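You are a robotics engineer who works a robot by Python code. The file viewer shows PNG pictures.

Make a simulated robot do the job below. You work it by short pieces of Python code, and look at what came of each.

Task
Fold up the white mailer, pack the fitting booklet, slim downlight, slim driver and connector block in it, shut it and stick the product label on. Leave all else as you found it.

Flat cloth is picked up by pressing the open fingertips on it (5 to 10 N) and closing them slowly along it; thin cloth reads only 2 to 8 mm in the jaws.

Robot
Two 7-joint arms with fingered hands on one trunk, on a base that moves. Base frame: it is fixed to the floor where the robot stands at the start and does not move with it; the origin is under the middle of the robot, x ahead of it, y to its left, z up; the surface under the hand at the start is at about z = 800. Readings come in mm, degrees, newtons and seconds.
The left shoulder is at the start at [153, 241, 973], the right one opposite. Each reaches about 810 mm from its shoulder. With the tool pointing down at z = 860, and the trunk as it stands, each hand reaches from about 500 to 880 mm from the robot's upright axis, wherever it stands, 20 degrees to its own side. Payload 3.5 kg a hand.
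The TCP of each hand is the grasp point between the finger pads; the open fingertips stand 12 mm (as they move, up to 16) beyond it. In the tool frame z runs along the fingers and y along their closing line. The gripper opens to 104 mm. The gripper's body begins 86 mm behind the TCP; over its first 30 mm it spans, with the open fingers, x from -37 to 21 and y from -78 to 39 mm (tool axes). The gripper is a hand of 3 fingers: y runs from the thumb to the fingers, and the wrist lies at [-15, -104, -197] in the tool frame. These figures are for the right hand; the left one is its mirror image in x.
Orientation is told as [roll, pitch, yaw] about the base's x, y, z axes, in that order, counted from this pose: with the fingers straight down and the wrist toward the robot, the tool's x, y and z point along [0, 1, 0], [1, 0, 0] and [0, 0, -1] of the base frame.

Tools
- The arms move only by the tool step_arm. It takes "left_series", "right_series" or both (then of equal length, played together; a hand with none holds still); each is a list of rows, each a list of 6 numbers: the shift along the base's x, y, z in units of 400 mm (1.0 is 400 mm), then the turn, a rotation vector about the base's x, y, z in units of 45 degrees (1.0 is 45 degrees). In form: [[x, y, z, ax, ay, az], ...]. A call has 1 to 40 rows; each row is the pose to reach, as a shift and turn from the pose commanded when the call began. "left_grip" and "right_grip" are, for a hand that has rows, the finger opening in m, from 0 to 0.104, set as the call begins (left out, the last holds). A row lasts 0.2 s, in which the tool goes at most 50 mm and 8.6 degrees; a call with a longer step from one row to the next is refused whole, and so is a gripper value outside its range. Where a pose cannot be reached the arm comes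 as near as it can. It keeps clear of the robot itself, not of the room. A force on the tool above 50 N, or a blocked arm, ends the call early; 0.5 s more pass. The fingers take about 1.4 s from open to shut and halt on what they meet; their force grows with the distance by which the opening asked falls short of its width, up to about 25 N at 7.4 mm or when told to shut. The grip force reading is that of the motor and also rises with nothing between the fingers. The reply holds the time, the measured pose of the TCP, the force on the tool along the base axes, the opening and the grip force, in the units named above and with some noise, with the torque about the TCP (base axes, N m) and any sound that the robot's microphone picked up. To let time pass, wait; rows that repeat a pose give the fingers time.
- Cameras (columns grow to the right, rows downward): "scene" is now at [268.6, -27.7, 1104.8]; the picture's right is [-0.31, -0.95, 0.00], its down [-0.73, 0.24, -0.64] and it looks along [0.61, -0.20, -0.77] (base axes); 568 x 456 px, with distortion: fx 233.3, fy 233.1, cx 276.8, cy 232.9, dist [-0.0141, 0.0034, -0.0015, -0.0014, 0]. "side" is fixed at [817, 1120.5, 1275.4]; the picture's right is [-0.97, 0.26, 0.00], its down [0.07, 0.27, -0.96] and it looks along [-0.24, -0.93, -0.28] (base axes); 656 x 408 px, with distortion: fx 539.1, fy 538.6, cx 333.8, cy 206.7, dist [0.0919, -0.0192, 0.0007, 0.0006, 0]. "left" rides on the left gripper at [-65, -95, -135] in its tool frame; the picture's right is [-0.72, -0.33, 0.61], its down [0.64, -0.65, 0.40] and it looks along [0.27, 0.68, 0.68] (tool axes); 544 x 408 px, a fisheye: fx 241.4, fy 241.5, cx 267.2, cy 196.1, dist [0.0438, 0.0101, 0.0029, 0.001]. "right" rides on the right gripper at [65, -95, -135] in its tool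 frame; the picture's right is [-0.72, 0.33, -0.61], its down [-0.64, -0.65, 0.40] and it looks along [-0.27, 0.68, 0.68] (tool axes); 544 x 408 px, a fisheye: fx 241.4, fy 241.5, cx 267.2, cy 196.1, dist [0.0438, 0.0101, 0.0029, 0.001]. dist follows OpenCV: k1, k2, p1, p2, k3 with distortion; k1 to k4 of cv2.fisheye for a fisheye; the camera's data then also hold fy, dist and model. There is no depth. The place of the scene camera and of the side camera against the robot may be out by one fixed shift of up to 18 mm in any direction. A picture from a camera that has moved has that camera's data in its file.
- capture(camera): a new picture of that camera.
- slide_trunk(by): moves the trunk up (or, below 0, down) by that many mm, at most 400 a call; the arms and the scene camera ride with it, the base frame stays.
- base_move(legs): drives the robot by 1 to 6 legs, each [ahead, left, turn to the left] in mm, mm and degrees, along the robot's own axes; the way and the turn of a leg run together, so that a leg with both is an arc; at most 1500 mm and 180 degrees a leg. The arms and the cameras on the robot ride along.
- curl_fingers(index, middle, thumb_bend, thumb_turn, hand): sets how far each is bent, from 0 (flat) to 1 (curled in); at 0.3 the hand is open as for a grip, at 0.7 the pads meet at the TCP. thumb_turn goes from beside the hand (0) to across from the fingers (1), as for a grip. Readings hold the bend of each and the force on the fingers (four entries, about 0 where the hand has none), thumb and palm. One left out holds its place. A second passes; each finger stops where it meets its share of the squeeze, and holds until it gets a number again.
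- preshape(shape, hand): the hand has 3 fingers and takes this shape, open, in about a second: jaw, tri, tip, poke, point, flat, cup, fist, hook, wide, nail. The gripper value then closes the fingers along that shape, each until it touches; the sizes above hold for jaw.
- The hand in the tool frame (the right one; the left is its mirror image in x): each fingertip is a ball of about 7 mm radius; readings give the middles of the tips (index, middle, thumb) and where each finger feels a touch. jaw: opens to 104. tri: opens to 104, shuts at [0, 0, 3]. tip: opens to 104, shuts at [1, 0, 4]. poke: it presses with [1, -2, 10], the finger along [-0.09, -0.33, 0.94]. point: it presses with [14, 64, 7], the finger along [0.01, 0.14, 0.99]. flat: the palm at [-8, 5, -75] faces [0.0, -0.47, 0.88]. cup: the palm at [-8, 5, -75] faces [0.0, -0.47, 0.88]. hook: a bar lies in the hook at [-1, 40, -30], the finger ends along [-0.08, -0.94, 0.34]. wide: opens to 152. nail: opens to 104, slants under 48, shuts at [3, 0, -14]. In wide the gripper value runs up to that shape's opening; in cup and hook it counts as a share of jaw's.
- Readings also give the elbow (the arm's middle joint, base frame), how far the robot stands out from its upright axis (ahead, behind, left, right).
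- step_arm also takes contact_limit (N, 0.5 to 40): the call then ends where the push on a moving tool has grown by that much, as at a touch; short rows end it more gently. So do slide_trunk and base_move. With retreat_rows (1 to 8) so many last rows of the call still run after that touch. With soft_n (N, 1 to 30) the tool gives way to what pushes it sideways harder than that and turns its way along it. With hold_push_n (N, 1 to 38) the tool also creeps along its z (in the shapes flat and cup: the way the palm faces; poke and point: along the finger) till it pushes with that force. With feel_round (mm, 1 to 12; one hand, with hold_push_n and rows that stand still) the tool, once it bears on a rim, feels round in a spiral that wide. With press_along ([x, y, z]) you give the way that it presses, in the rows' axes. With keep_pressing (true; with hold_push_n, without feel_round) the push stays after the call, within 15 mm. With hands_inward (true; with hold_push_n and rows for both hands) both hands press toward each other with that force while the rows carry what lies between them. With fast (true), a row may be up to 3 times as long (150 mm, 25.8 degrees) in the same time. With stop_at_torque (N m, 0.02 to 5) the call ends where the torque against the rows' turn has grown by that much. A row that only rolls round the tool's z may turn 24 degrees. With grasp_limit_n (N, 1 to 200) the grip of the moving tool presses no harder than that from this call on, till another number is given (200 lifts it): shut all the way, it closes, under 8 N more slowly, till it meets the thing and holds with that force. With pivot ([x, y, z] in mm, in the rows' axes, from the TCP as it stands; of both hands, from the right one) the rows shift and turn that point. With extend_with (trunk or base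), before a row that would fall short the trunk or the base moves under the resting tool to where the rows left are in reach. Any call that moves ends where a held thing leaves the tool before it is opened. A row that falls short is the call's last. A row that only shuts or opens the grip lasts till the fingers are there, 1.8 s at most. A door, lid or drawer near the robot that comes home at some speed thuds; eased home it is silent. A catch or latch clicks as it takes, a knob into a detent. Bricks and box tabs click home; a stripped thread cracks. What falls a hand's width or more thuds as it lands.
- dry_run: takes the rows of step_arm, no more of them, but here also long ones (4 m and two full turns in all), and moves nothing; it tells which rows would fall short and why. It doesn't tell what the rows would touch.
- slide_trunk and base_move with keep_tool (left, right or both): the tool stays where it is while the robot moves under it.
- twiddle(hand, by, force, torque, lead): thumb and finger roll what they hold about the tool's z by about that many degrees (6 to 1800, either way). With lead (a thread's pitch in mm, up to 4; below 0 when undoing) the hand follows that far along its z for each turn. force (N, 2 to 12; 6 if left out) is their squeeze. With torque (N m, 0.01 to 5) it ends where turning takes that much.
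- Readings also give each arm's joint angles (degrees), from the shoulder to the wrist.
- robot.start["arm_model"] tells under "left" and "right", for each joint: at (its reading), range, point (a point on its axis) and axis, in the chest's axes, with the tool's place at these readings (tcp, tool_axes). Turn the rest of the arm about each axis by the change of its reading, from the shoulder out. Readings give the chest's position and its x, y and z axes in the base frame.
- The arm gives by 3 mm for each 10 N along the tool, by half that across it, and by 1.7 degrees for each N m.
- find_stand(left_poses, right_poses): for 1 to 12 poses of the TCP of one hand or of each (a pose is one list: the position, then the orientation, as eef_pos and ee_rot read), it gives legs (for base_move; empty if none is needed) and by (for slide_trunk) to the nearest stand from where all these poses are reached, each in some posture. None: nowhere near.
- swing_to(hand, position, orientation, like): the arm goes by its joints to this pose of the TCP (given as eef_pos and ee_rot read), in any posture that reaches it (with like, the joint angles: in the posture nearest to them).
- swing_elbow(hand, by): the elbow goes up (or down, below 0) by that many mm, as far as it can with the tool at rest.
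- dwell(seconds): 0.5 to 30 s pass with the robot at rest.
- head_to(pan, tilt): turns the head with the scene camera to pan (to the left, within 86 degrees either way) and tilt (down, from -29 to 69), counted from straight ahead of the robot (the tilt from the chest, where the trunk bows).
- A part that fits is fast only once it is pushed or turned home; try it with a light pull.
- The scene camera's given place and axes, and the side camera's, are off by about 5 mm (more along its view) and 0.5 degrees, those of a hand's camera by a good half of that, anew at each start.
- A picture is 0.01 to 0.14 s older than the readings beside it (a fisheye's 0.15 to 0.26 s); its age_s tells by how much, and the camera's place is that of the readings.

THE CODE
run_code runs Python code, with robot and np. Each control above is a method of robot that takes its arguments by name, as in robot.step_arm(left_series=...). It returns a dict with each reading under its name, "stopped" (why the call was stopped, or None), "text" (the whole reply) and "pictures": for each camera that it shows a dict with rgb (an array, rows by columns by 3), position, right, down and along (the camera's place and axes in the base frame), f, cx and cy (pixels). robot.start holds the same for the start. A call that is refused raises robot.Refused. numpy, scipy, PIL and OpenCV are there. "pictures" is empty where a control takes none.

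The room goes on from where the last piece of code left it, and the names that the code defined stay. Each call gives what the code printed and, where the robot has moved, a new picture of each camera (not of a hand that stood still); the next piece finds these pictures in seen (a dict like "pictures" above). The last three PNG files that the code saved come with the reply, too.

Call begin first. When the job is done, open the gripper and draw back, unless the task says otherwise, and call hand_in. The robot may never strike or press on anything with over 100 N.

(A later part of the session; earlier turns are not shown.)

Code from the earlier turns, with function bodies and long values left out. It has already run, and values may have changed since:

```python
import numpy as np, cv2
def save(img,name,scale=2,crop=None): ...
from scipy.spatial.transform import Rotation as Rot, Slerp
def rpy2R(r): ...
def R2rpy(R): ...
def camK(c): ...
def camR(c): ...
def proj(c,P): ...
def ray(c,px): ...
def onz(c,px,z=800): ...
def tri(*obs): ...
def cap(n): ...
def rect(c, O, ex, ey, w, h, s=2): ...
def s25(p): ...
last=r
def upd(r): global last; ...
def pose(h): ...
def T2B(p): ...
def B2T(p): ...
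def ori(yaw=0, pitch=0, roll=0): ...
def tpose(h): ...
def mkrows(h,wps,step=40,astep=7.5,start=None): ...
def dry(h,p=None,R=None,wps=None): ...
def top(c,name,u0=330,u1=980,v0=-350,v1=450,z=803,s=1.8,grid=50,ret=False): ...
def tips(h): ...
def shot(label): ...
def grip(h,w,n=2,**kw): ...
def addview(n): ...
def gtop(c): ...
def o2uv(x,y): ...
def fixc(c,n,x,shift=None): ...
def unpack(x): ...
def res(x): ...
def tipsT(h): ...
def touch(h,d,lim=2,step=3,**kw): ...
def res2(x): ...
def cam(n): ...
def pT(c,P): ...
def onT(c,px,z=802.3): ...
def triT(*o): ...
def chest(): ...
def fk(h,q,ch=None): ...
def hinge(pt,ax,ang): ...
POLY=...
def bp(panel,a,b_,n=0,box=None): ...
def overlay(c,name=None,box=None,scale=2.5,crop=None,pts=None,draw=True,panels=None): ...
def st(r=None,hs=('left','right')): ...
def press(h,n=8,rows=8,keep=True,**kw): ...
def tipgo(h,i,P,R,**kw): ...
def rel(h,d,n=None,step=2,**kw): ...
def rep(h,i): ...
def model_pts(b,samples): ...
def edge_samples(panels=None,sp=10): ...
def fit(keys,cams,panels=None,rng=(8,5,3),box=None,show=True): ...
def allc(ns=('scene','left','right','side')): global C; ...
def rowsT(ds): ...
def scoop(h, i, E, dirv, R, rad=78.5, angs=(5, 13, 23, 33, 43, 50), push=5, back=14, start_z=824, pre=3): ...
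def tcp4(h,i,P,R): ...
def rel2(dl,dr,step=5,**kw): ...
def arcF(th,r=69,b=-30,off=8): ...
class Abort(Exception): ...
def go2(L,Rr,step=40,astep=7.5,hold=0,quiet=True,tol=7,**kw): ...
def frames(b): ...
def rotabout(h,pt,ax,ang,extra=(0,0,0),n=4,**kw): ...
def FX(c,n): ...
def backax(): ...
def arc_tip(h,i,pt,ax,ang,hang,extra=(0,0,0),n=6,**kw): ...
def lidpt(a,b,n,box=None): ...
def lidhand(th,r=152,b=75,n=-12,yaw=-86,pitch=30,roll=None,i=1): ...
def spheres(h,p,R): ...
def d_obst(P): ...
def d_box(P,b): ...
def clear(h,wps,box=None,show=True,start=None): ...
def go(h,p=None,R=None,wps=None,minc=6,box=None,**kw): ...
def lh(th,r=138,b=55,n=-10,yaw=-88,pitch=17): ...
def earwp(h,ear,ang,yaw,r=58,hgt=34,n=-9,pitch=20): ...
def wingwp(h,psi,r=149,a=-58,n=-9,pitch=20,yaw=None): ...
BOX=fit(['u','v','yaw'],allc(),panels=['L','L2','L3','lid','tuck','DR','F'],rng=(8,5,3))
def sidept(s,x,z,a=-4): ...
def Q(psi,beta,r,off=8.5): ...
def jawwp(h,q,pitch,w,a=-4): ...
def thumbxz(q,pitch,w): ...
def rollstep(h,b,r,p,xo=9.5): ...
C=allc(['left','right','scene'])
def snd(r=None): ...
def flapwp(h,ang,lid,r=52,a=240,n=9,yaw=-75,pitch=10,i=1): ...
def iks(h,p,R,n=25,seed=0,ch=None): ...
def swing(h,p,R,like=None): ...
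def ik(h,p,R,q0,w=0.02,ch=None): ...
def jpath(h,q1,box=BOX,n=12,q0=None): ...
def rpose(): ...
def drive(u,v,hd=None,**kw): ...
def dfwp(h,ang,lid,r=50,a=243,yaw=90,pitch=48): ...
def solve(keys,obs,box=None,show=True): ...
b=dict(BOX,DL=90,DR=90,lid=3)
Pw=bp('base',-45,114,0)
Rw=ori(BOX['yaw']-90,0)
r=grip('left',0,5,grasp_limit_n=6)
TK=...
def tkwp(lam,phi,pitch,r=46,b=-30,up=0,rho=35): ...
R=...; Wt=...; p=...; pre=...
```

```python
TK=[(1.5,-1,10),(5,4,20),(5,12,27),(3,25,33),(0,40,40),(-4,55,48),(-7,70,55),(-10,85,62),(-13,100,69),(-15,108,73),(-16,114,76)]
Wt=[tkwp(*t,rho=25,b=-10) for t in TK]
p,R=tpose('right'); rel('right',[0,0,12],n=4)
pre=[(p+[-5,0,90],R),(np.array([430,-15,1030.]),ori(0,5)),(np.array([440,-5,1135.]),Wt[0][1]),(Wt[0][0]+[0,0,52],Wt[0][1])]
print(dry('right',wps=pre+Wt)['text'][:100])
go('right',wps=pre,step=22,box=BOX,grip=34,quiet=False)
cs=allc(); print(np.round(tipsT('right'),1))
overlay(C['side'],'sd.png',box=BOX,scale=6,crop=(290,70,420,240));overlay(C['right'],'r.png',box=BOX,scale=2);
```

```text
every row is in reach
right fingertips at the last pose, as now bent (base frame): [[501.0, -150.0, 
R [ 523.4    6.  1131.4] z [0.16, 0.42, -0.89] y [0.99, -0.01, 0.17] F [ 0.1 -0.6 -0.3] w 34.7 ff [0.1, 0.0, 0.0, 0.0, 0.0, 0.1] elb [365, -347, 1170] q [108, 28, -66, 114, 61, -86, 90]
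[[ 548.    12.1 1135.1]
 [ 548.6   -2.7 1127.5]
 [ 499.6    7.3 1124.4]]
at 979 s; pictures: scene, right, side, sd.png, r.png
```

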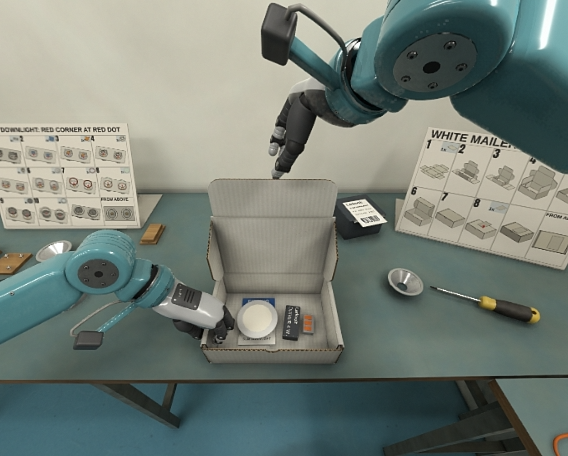

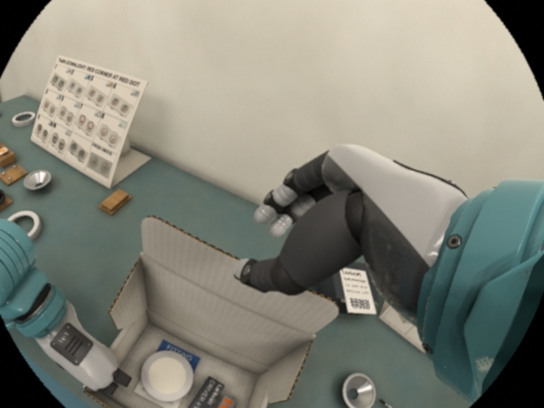

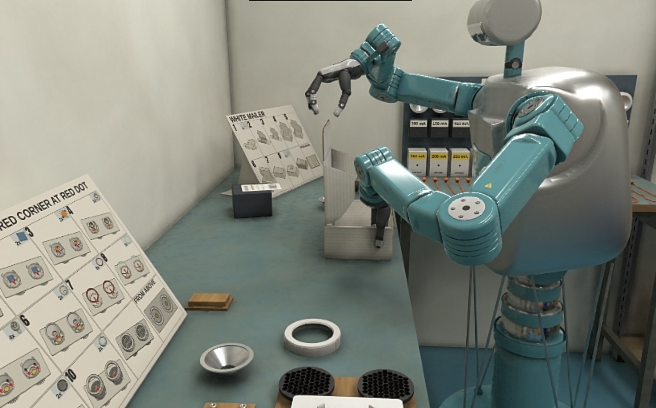

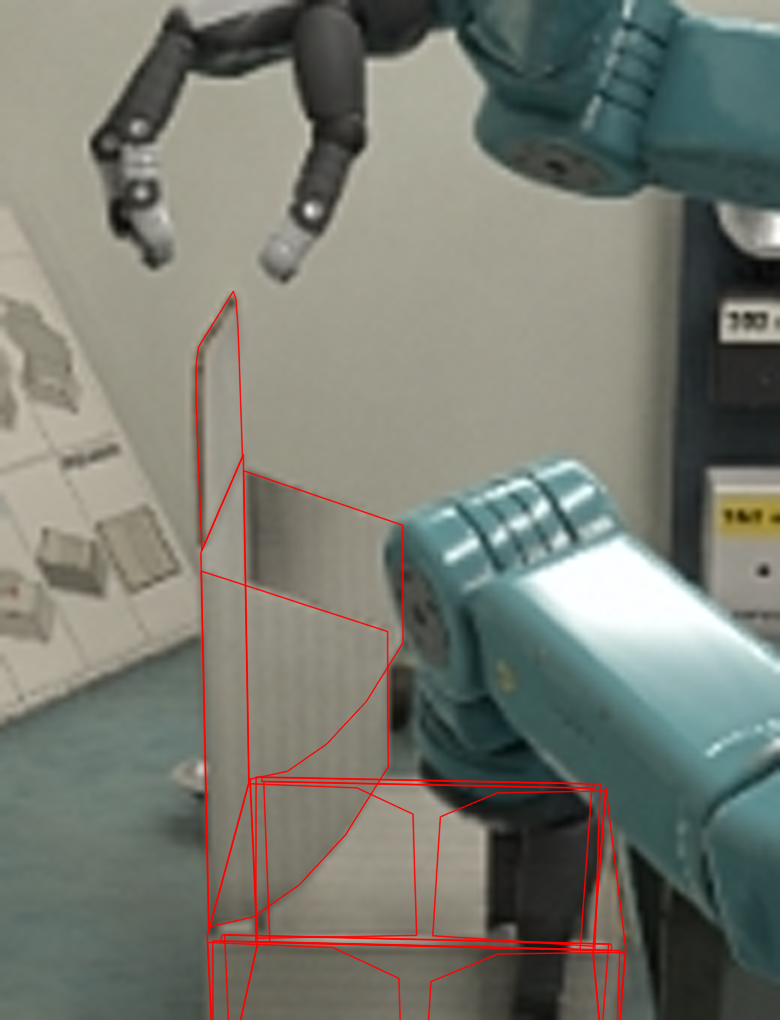

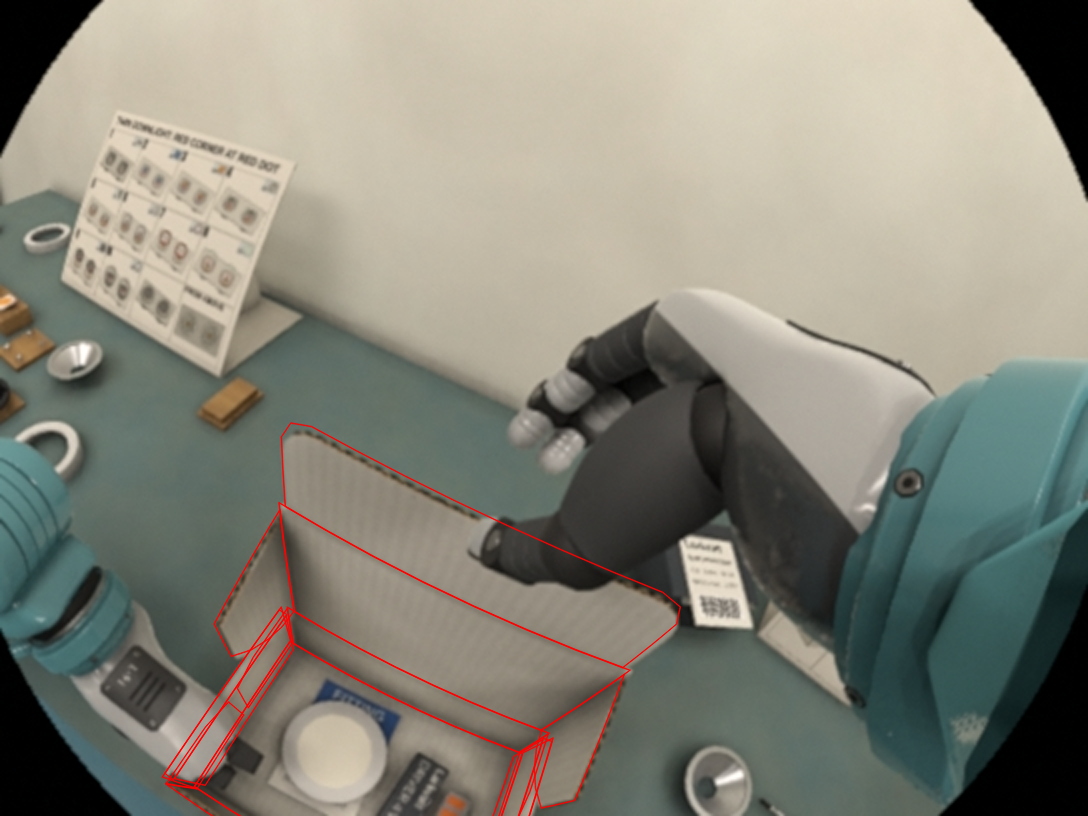

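```python
go('right',wps=Wt[:1],step=8,box=BOX,quiet=False,minc=2)
r=grip('right',0,6,grasp_limit_n=200); st(r,('right',))
go('right',wps=Wt[1:3],step=3,astep=2.5,minc=-50,quiet=False)
cs=allc(['side']); overlay(C['side'],'sd0.png',box=dict(BOX,lid=5,tuck=12),scale=6,crop=(290,70,420,240),panels=['lid','tuck'])
F=B2T(last['right_ft_force']); assert np.linalg.norm(F)<18
go('right',wps=Wt[3:4],step=2,astep=2,minc=-50,quiet=False)
cs=allc(['side']); overlay(C['side'],'sd.png',box=dict(BOX,lid=3,tuck=25),scale=6,crop=(290,70,420,240),panels=['lid','tuck']);
```

```text
R [ 522.     2.4 1078.4] z [0.16, 0.42, -0.89] y [0.99, -0.01, 0.17] F [-0.8 -0.2 -0.1] w 34.7 ff [0.1, 0.1, 0.0, 0.1, 0.0, 0.1] elb [364, -356, 1140] q [101, 30, -69, 120, 54, -84, 93]
R [ 522.3    1.5 1079. ] z [0.16, 0.42, -0.89] y [0.99, -0.01, 0.17] F [-1.3  0.7  0.1] w 0.0 ff [15.7, 5.6, 0.0, 0.0, 21.9, 0.1] elb [364, -356, 1140] q [101, 30, -69, 120, 54, -84, 93]
R [ 498.6    2.6 1076.9] z [0.41, 0.42, -0.81] y [0.89, -0.0, 0.45] F [0.2 3.4 1.8] w 0.0 ff [18.6, 4.9, 0.1, 0.0, 23.2, 0.0] elb [357, -365, 1125] q [98, 33, -75, 135, 31, -86, 100]
R [ 497.7    1.8 1075.2] z [0.5, 0.42, -0.76] y [0.84, -0.01, 0.55] F [-0.9  0.6  4.4] w 0.0 ff [20.5, 4.5, 0.1, 0.0, 25.1, 0.0] elb [357, -364, 1115] q [96, 33, -78, 138, 21, -87, 102]
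at 987 s; pictures: scene, right, side, sd0.png, sd.png
```

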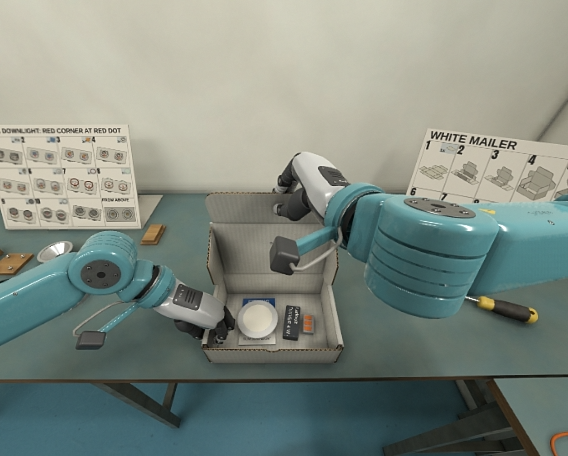

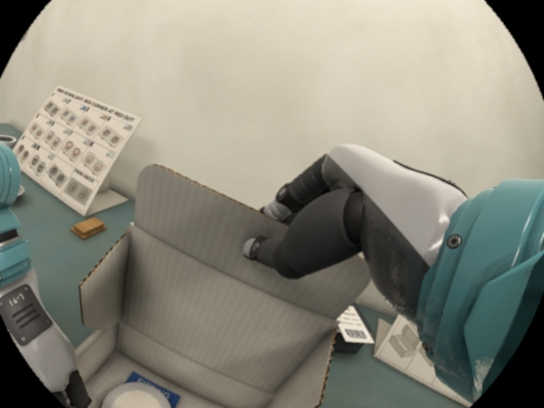

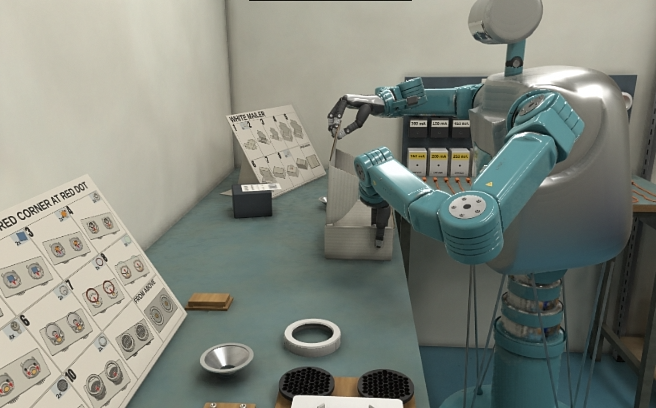

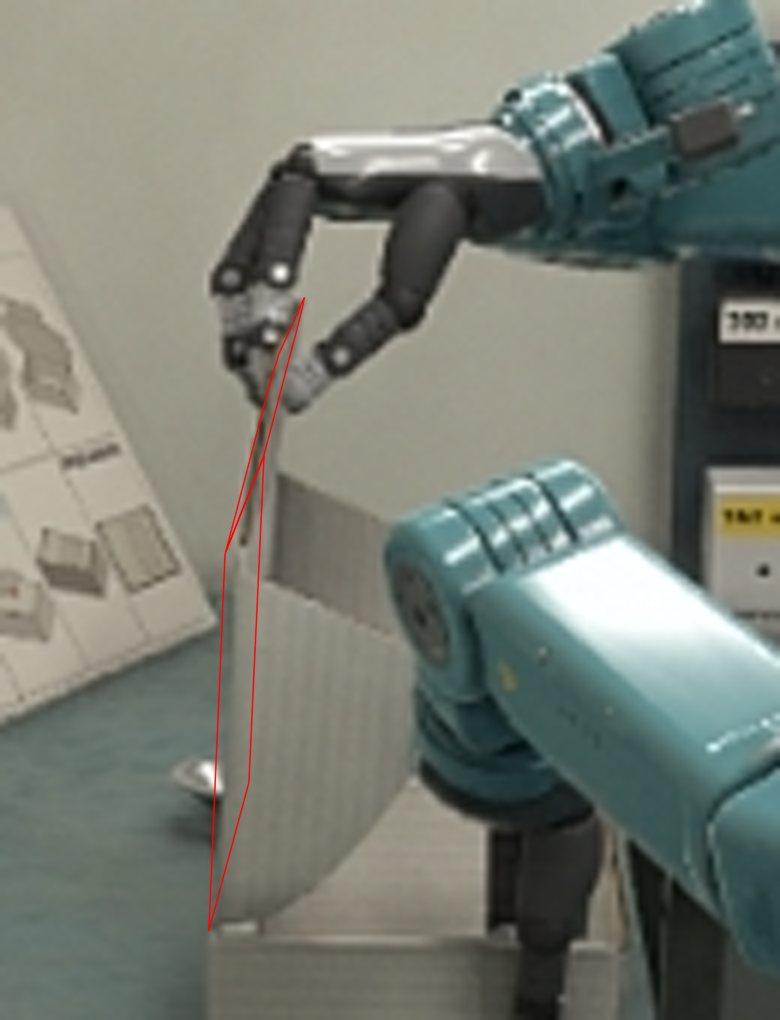

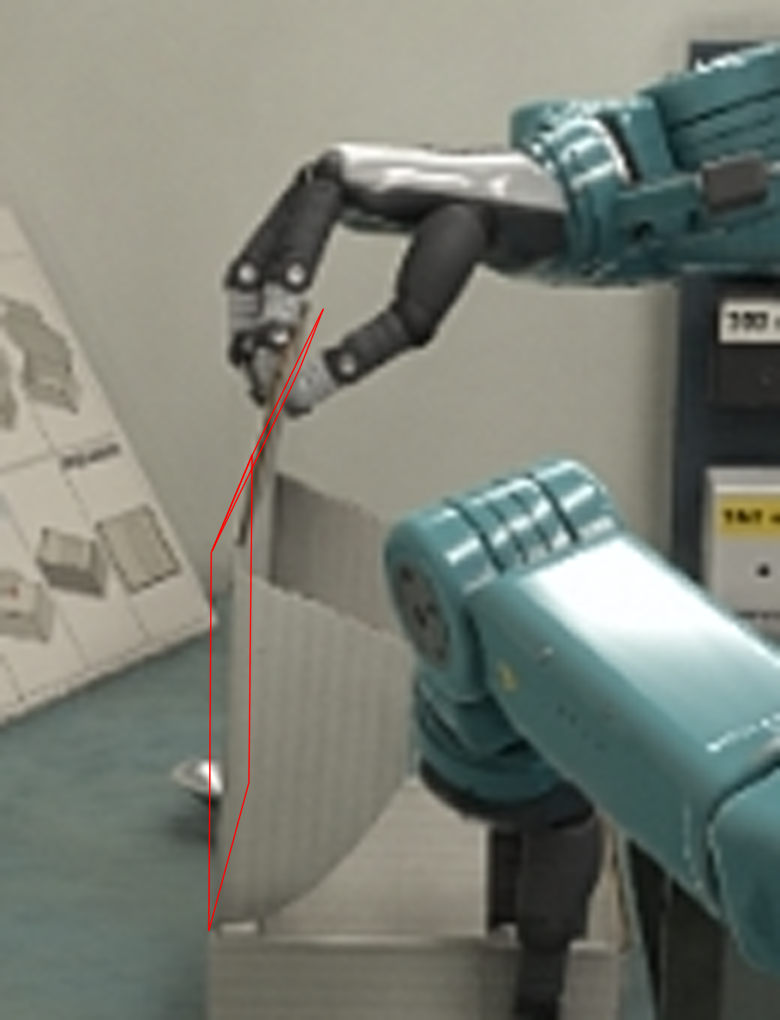

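```python
for i in (4,5,6):
    go('right',wps=Wt[i:i+1],step=2.5,astep=2.5,minc=-50,quiet=False)
    F=B2T(last['right_ft_force']); assert np.linalg.norm(F)<22
cs=allc(['side','left']); overlay(C['side'],'sd.png',box=dict(BOX,lid=-7,tuck=70),scale=6,crop=(290,70,420,240),panels=['lid','tuck']); st(last,('left',))
```

```text
R [ 494.4    2.8 1072.6] z [0.59, 0.42, -0.69] y [0.76, -0.01, 0.65] F [-2.5 -0.9 10.8] w 0.0 ff [20.9, 4.9, 0.0, 0.0, 24.1, 0.0] elb [358, -365, 1106] q [96, 33, -83, 141, 10, -89, 103]
R [ 497.5    2.6 1065.2] z [0.68, 0.42, -0.6] y [0.67, -0.02, 0.75] F [-1.   1.1 14.2] w 0.1 ff [20.6, 6.7, 0.1, 0.0, 20.2, 0.0] elb [359, -365, 1086] q [92, 33, -88, 141, -6, -89, 103]
R [ 501.5    2.3 1049.3] z [0.74, 0.42, -0.52] y [0.57, 0.0, 0.82] F [-2.  -0.   9.2] w 0.2 ff [20.4, 7.6, 0.1, 0.0, 21.0, 0.0] elb [353, -368, 1074] q [89, 33, -95, 139, -20, -87, 104]
L [394.2 129.4 847.2] z [0.0, 0.0, -1.0] y [-0.01, -1.0, -0.0] F [ 1.8 -1.5  0.4] w 5.8 ff [2.7, 4.3, 0.1, 0.1, 5.5, 0.0] elb [264, 467, 996] q [58, 49, -56, 122, 84, -70, -29]
at 992 s; pictures: scene, right, side, sd.png
```

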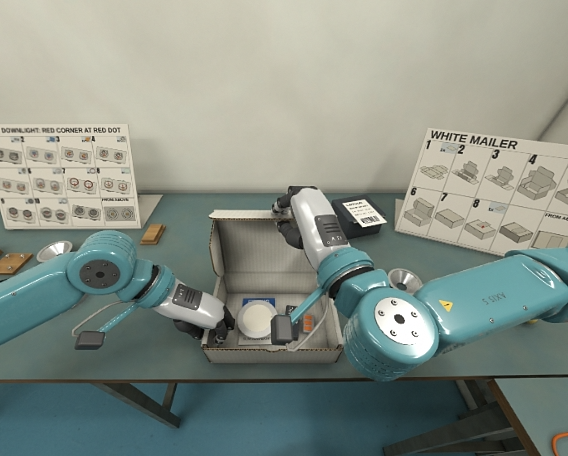

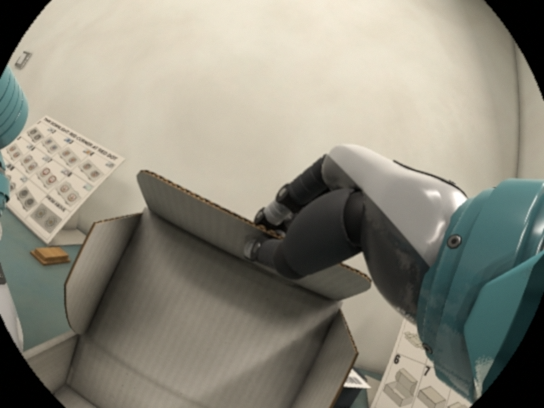

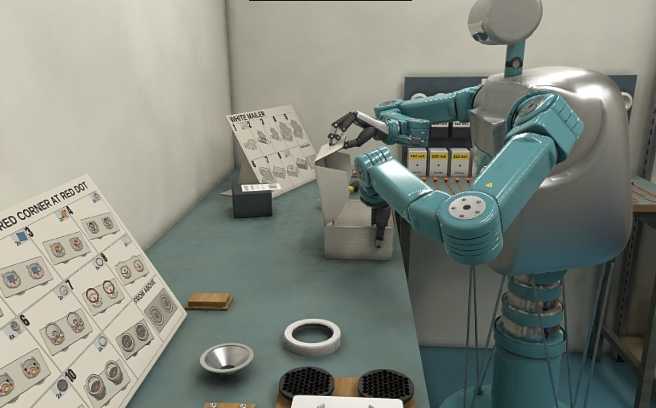

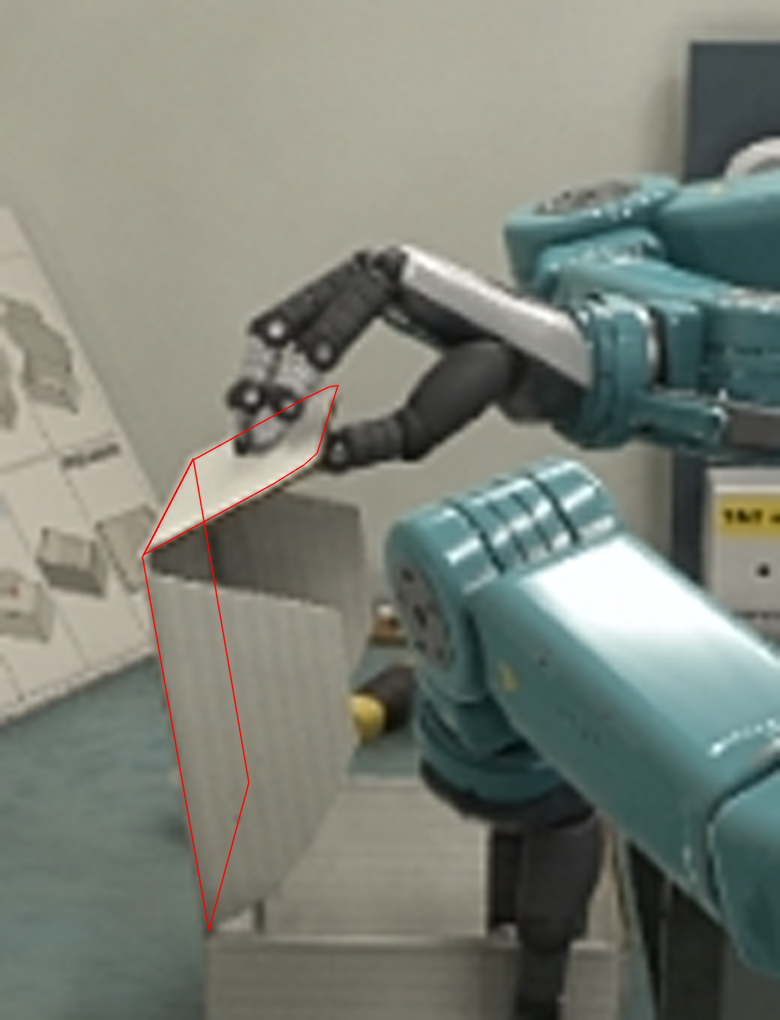

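```python
for i in (7,8,9,10):
    go('right',wps=Wt[i:i+1],step=3,astep=2.5,minc=-50,quiet=False)
    F=B2T(last['right_ft_force']); assert np.linalg.norm(F)<22
cs=allc(['side','left','right']); overlay(C['side'],'sd.png',box=dict(BOX,lid=-16,tuck=114),scale=6,crop=(290,70,420,240),panels=['lid','tuck']); st(last,('left',))
overlay(C['right'],'r.png',box=dict(BOX,lid=-16,tuck=114),scale=2);
```

```text
R [ 505.6    2.1 1041.4] z [0.81, 0.41, -0.43] y [0.47, -0.01, 0.88] F [-0.6 -0.2  7.8] w 0.2 ff [20.2, 7.8, 0.0, 0.0, 21.3, 0.0] elb [345, -371, 1052] q [86, 33, -99, 136, -33, -86, 105]
R [ 510.4    2.8 1031.8] z [0.85, 0.41, -0.32] y [0.35, -0.0, 0.94] F [ 0.  -2.9  9. ] w 0.2 ff [20.1, 8.9, 0.0, 0.0, 20.8, 0.1] elb [343, -366, 1041] q [84, 33, -104, 131, -46, -84, 108]
R [ 515.8    2.4 1024.8] z [0.87, 0.42, -0.26] y [0.29, -0.01, 0.96] F [ 0.1 -3.1 11.8] w 0.2 ff [20.6, 12.1, 0.0, 0.1, 21.6, 0.0] elb [342, -366, 1034] q [82, 32, -106, 127, -53, -84, 111]
R [ 517.4    2.8 1018.8] z [0.89, 0.41, -0.21] y [0.24, -0.01, 0.97] F [ 2.3 -3.6 13.1] w 0.2 ff [24.0, 11.7, 0.1, 0.0, 22.6, 0.0] elb [345, -360, 1030] q [82, 32, -108, 125, -57, -84, 112]
L [394.1 129.3 847.1] z [0.0, 0.0, -1.0] y [-0.01, -1.0, -0.0] F [ 0.8  1.  -0.1] w 6.2 ff [2.2, 3.6, 0.0, 0.0, 5.9, 0.0] elb [264, 467, 993] q [58, 49, -56, 122, 84, -70, -29]
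at 996 s; pictures: scene, right, side, sd.png, r.png
```

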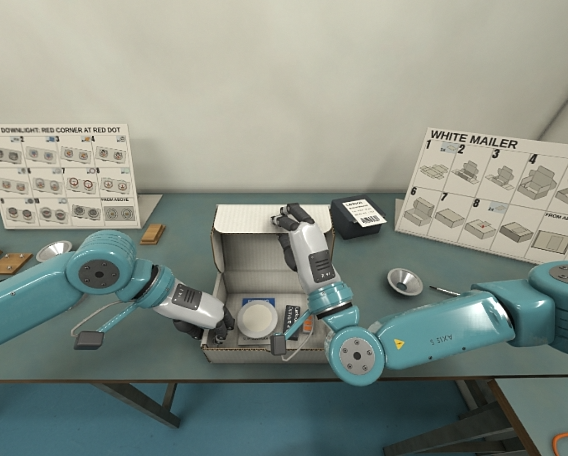

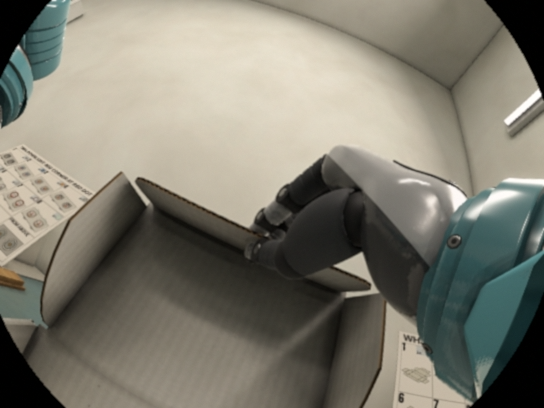

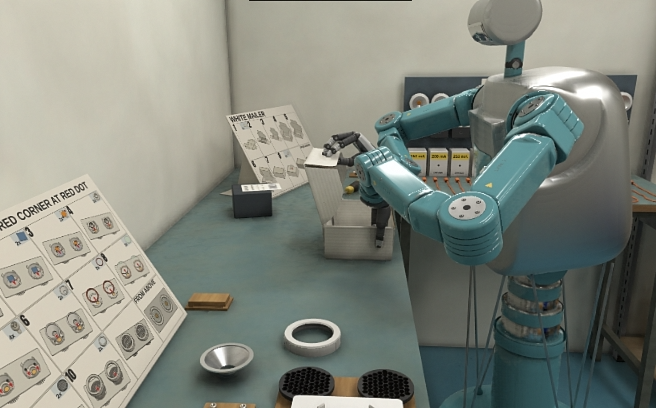

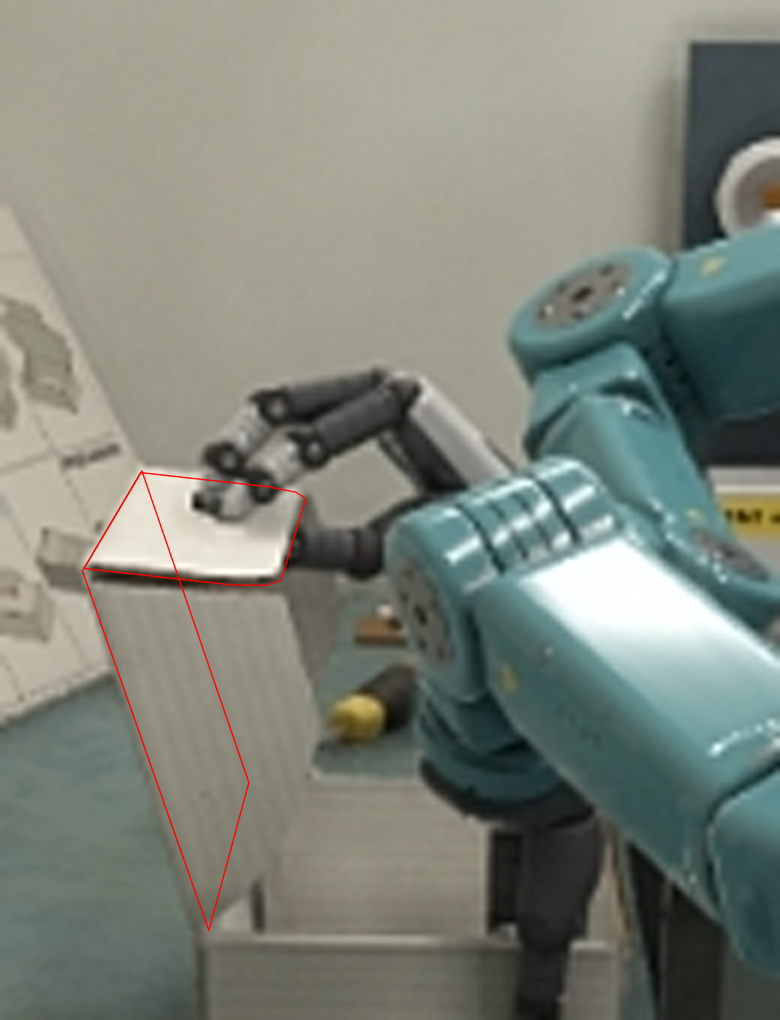

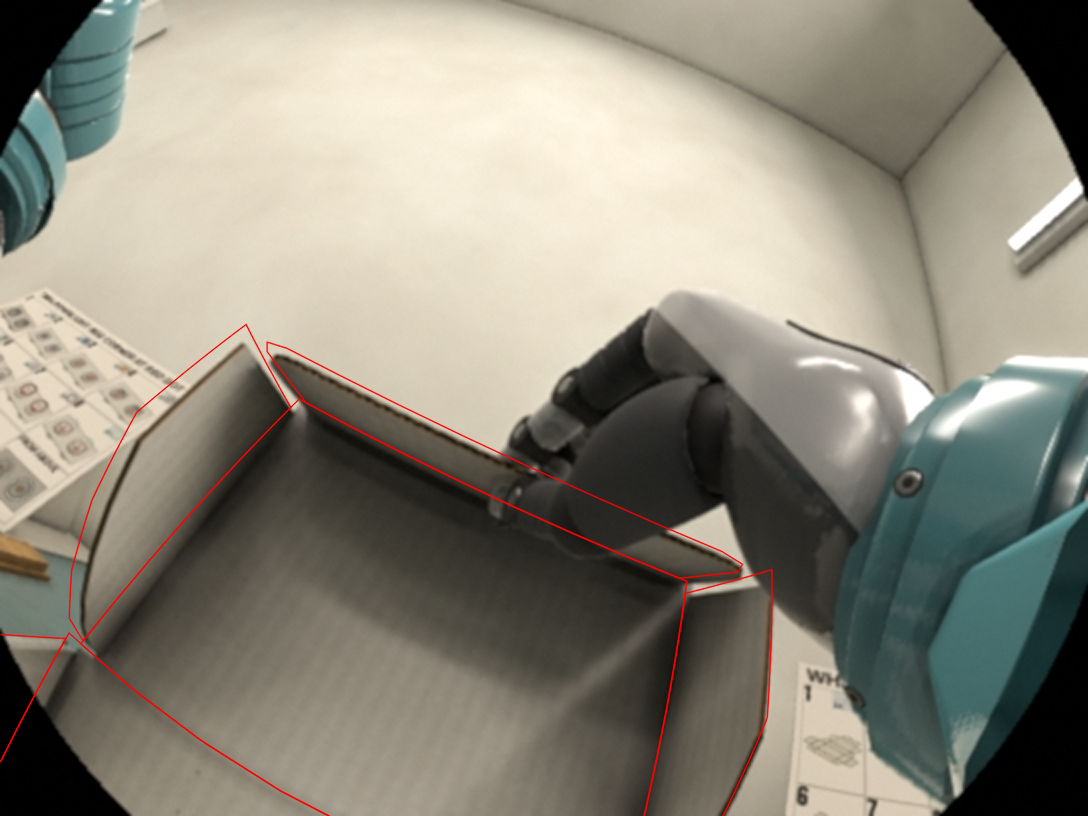

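```python
back=[tkwp(*t,rho=25,b=-10) for t in [(-13,103,71),(-8,90,66),(-3,78,62)]]
go('right',wps=back,step=4,astep=2.5,minc=-50,quiet=False)
r=grip('right',34,4); st(r,('right',))
w=tkwp(-3,76,60,rho=25,b=-10,up=52)
go('right',wps=[w],step=8,minc=-50,quiet=False)
cs=allc(); overlay(C['side'],'sd.png',box=dict(BOX,lid=-3,tuck=74),scale=6,crop=(290,70,420,240),panels=['lid','tuck','DL']); st(last,('left',))
overlay(C['right'],'r.png',box=dict(BOX,lid=-3,tuck=74),scale=2);
```

```text
R [ 487.     3.1 1041.2] z [0.8, 0.41, -0.44] y [0.48, 0.0, 0.88] F [ 0.1 -2.5  4. ] w 0.2 ff [19.1, 7.8, 0.0, 0.0, 22.9, 0.1] elb [349, -364, 1051] q [85, 32, -100, 139, -33, -89, 103]
R [ 486.5    4.1 1042.6] z [0.8, 0.42, -0.43] y [0.48, -0.0, 0.88] F [-0.6  0.   0.7] w 34.4 ff [0.1, 0.0, 0.0, 0.0, 0.0, 0.0] elb [347, -364, 1051] q [85, 32, -100, 140, -33, -89, 103]
Traceback (most recent call last):
  File "code156", line 5, in <module>
    go('right',wps=[w],step=8,minc=-50,quiet=False)
    ~~^^^^^^^^^^^^^^^^^^^^^^^^^^^^^^^^^^^^^^^^^^^^^
  File "code59", line 50, in go
    return _go(h,wps=wps,**kw)
  File "code30", line 10, in go
    if 'every row is in reach' not in d: raise Abort(d)
                                         ^^^^^^^^^^^^^^
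Abort: right hand would fall short: row 4, 5, 6, 7 (row 4: joint 4 at its end (1 is at the shoulder); short by 7.0 mm and 0.0 degrees; the last pose is in reach with the trunk moved by 50.0 mm; with extend_with the robot looks for a place from which the rows are in reach)
right fingertips at the last pose, as now bent (base frame): [[433.0, -127.0, 1079.0], [434.0, -144.0, 1076.0], [409.0, -126.0, 1036.0]]
at 1001 s; pictures: scene, right, side
```

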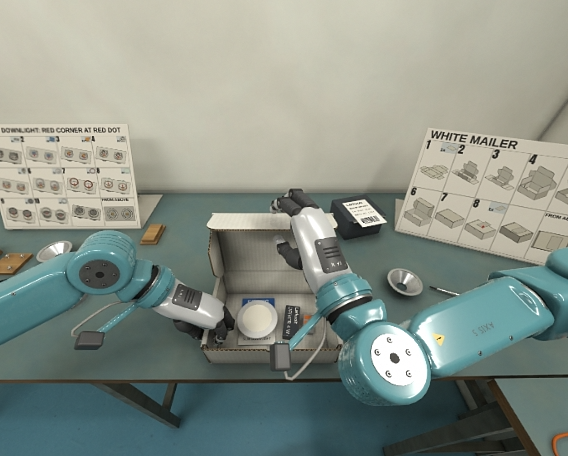

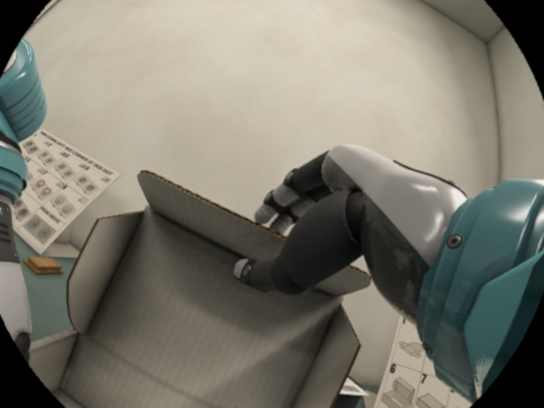

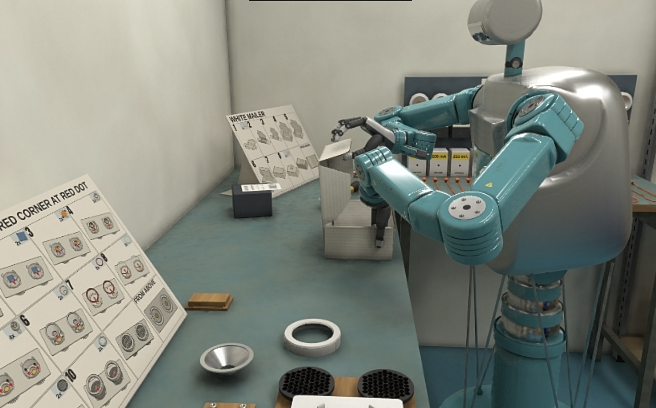

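```python
w=tkwp(-3,74,58,rho=15,b=30,up=54)
go('right',wps=[w],step=8,minc=-50,quiet=False)
cs=allc(); overlay(C['side'],'sd.png',box=dict(BOX,lid=-1,tuck=70),scale=6,crop=(290,70,420,240),panels=['lid','tuck','DL']); st(last,('left',))
overlay(C['right'],'r.png',box=dict(BOX,lid=-1,tuck=70),scale=2);
```

```text
Traceback (most recent call last):
  File "code157", line 2, in <module>
    go('right',wps=[w],step=8,minc=-50,quiet=False)
    ~~^^^^^^^^^^^^^^^^^^^^^^^^^^^^^^^^^^^^^^^^^^^^^
  File "code59", line 50, in go
    return _go(h,wps=wps,**kw)
  File "code30", line 10, in go
    if 'every row is in reach' not in d: raise Abort(d)
                                         ^^^^^^^^^^^^^^
Abort: right hand would fall short: row 7, 8, 9 (row 7: the arm would meet the robot's body; short by 7.0 mm and 1.0 degrees; the last pose is in reach with the trunk moved by 150.0 mm; with extend_with the robot looks for a place from which the rows are in reach)
right fingertips at the last pose, as now bent (base frame): [[447.0, -89.0, 1082.0], [445.0, -106.0, 1080.0], [420.0, -87.0, 1041.0]]
at 1001 s; pictures: scene, side
```

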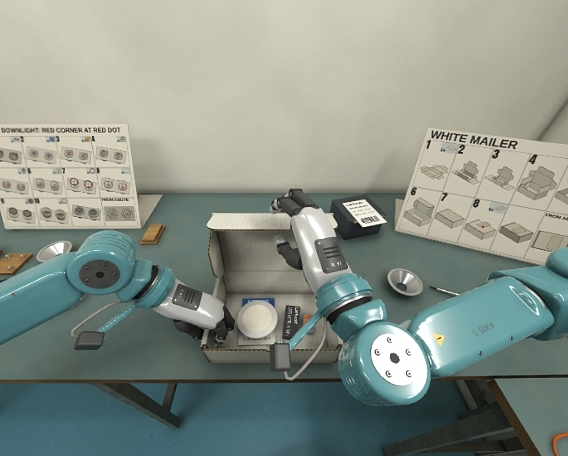

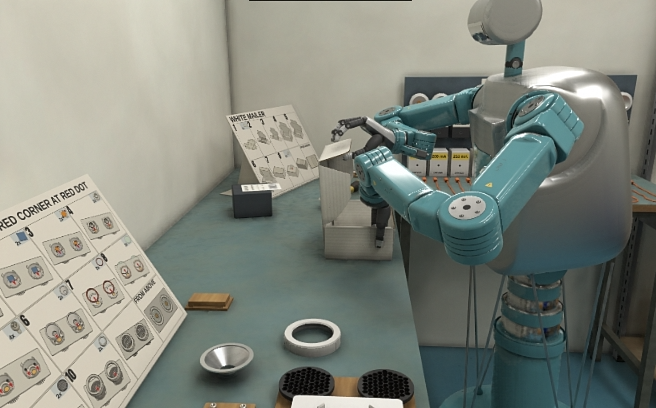

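```python
grip('left',32,3,grasp_limit_n=200); p,R=tpose('left')
go('left',wps=[(p+[0,0,65],R),([410,260,950],ori(-85,25))],step=20,minc=-50,quiet=False)
grip('right',56,3); rel('right',[-10,0,7],n=3); print(np.round(tipsT('right'),1))
drive(-75,15)
cs=allc(); overlay(C['side'],'sd.png',box=dict(BOX,lid=-1,tuck=70),scale=6,crop=(290,70,420,280)); 
overlay(C['right'],'r.png',box=dict(BOX,lid=-1,tuck=70),scale=2);overlay(C['left'],'l.png',box=dict(BOX,lid=-1,tuck=70),scale=2);
```

```text
L [408.4 262.1 949. ] z [0.04, -0.42, -0.9] y [0.08, -0.9, 0.43] F [ 0.6 -0.2  0.3] w 32.8 ff [0.1, 0.0, 0.1, 0.1, 0.0, 0.0] elb [151, 544, 1070] q [38, 77, -28, 112, 135, -64, -69]
[[ 494.4   11.9 1074.2]
 [ 501.5   -4.  1071.1]
 [ 461.3    4.9 1012.7]]
robot [-72.8  14.3   0.3]
L [333.9 261.8 949.4] z [0.04, -0.42, -0.91] y [0.08, -0.9, 0.42] F [0.3 0.1 0. ] w 32.8 ff [0.1, 0.0, 0.0, 0.0, 0.0, 0.1] elb [75, 546, 1068] q [38, 77, -28, 112, 135, -64, -69]
R [ 402.6    6.4 1044. ] z [0.79, 0.42, -0.45] y [0.49, 0.02, 0.87] F [ 0.9 -0.  -0.3] w 54.9 ff [0.0, 0.1, 0.0, 0.0, 0.0, 0.0] elb [276, -358, 1051] q [85, 32, -99, 142, -32, -90, 101]
at 1010 s; pictures: scene, right, left, side, sd.png, r.png, l.png
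```

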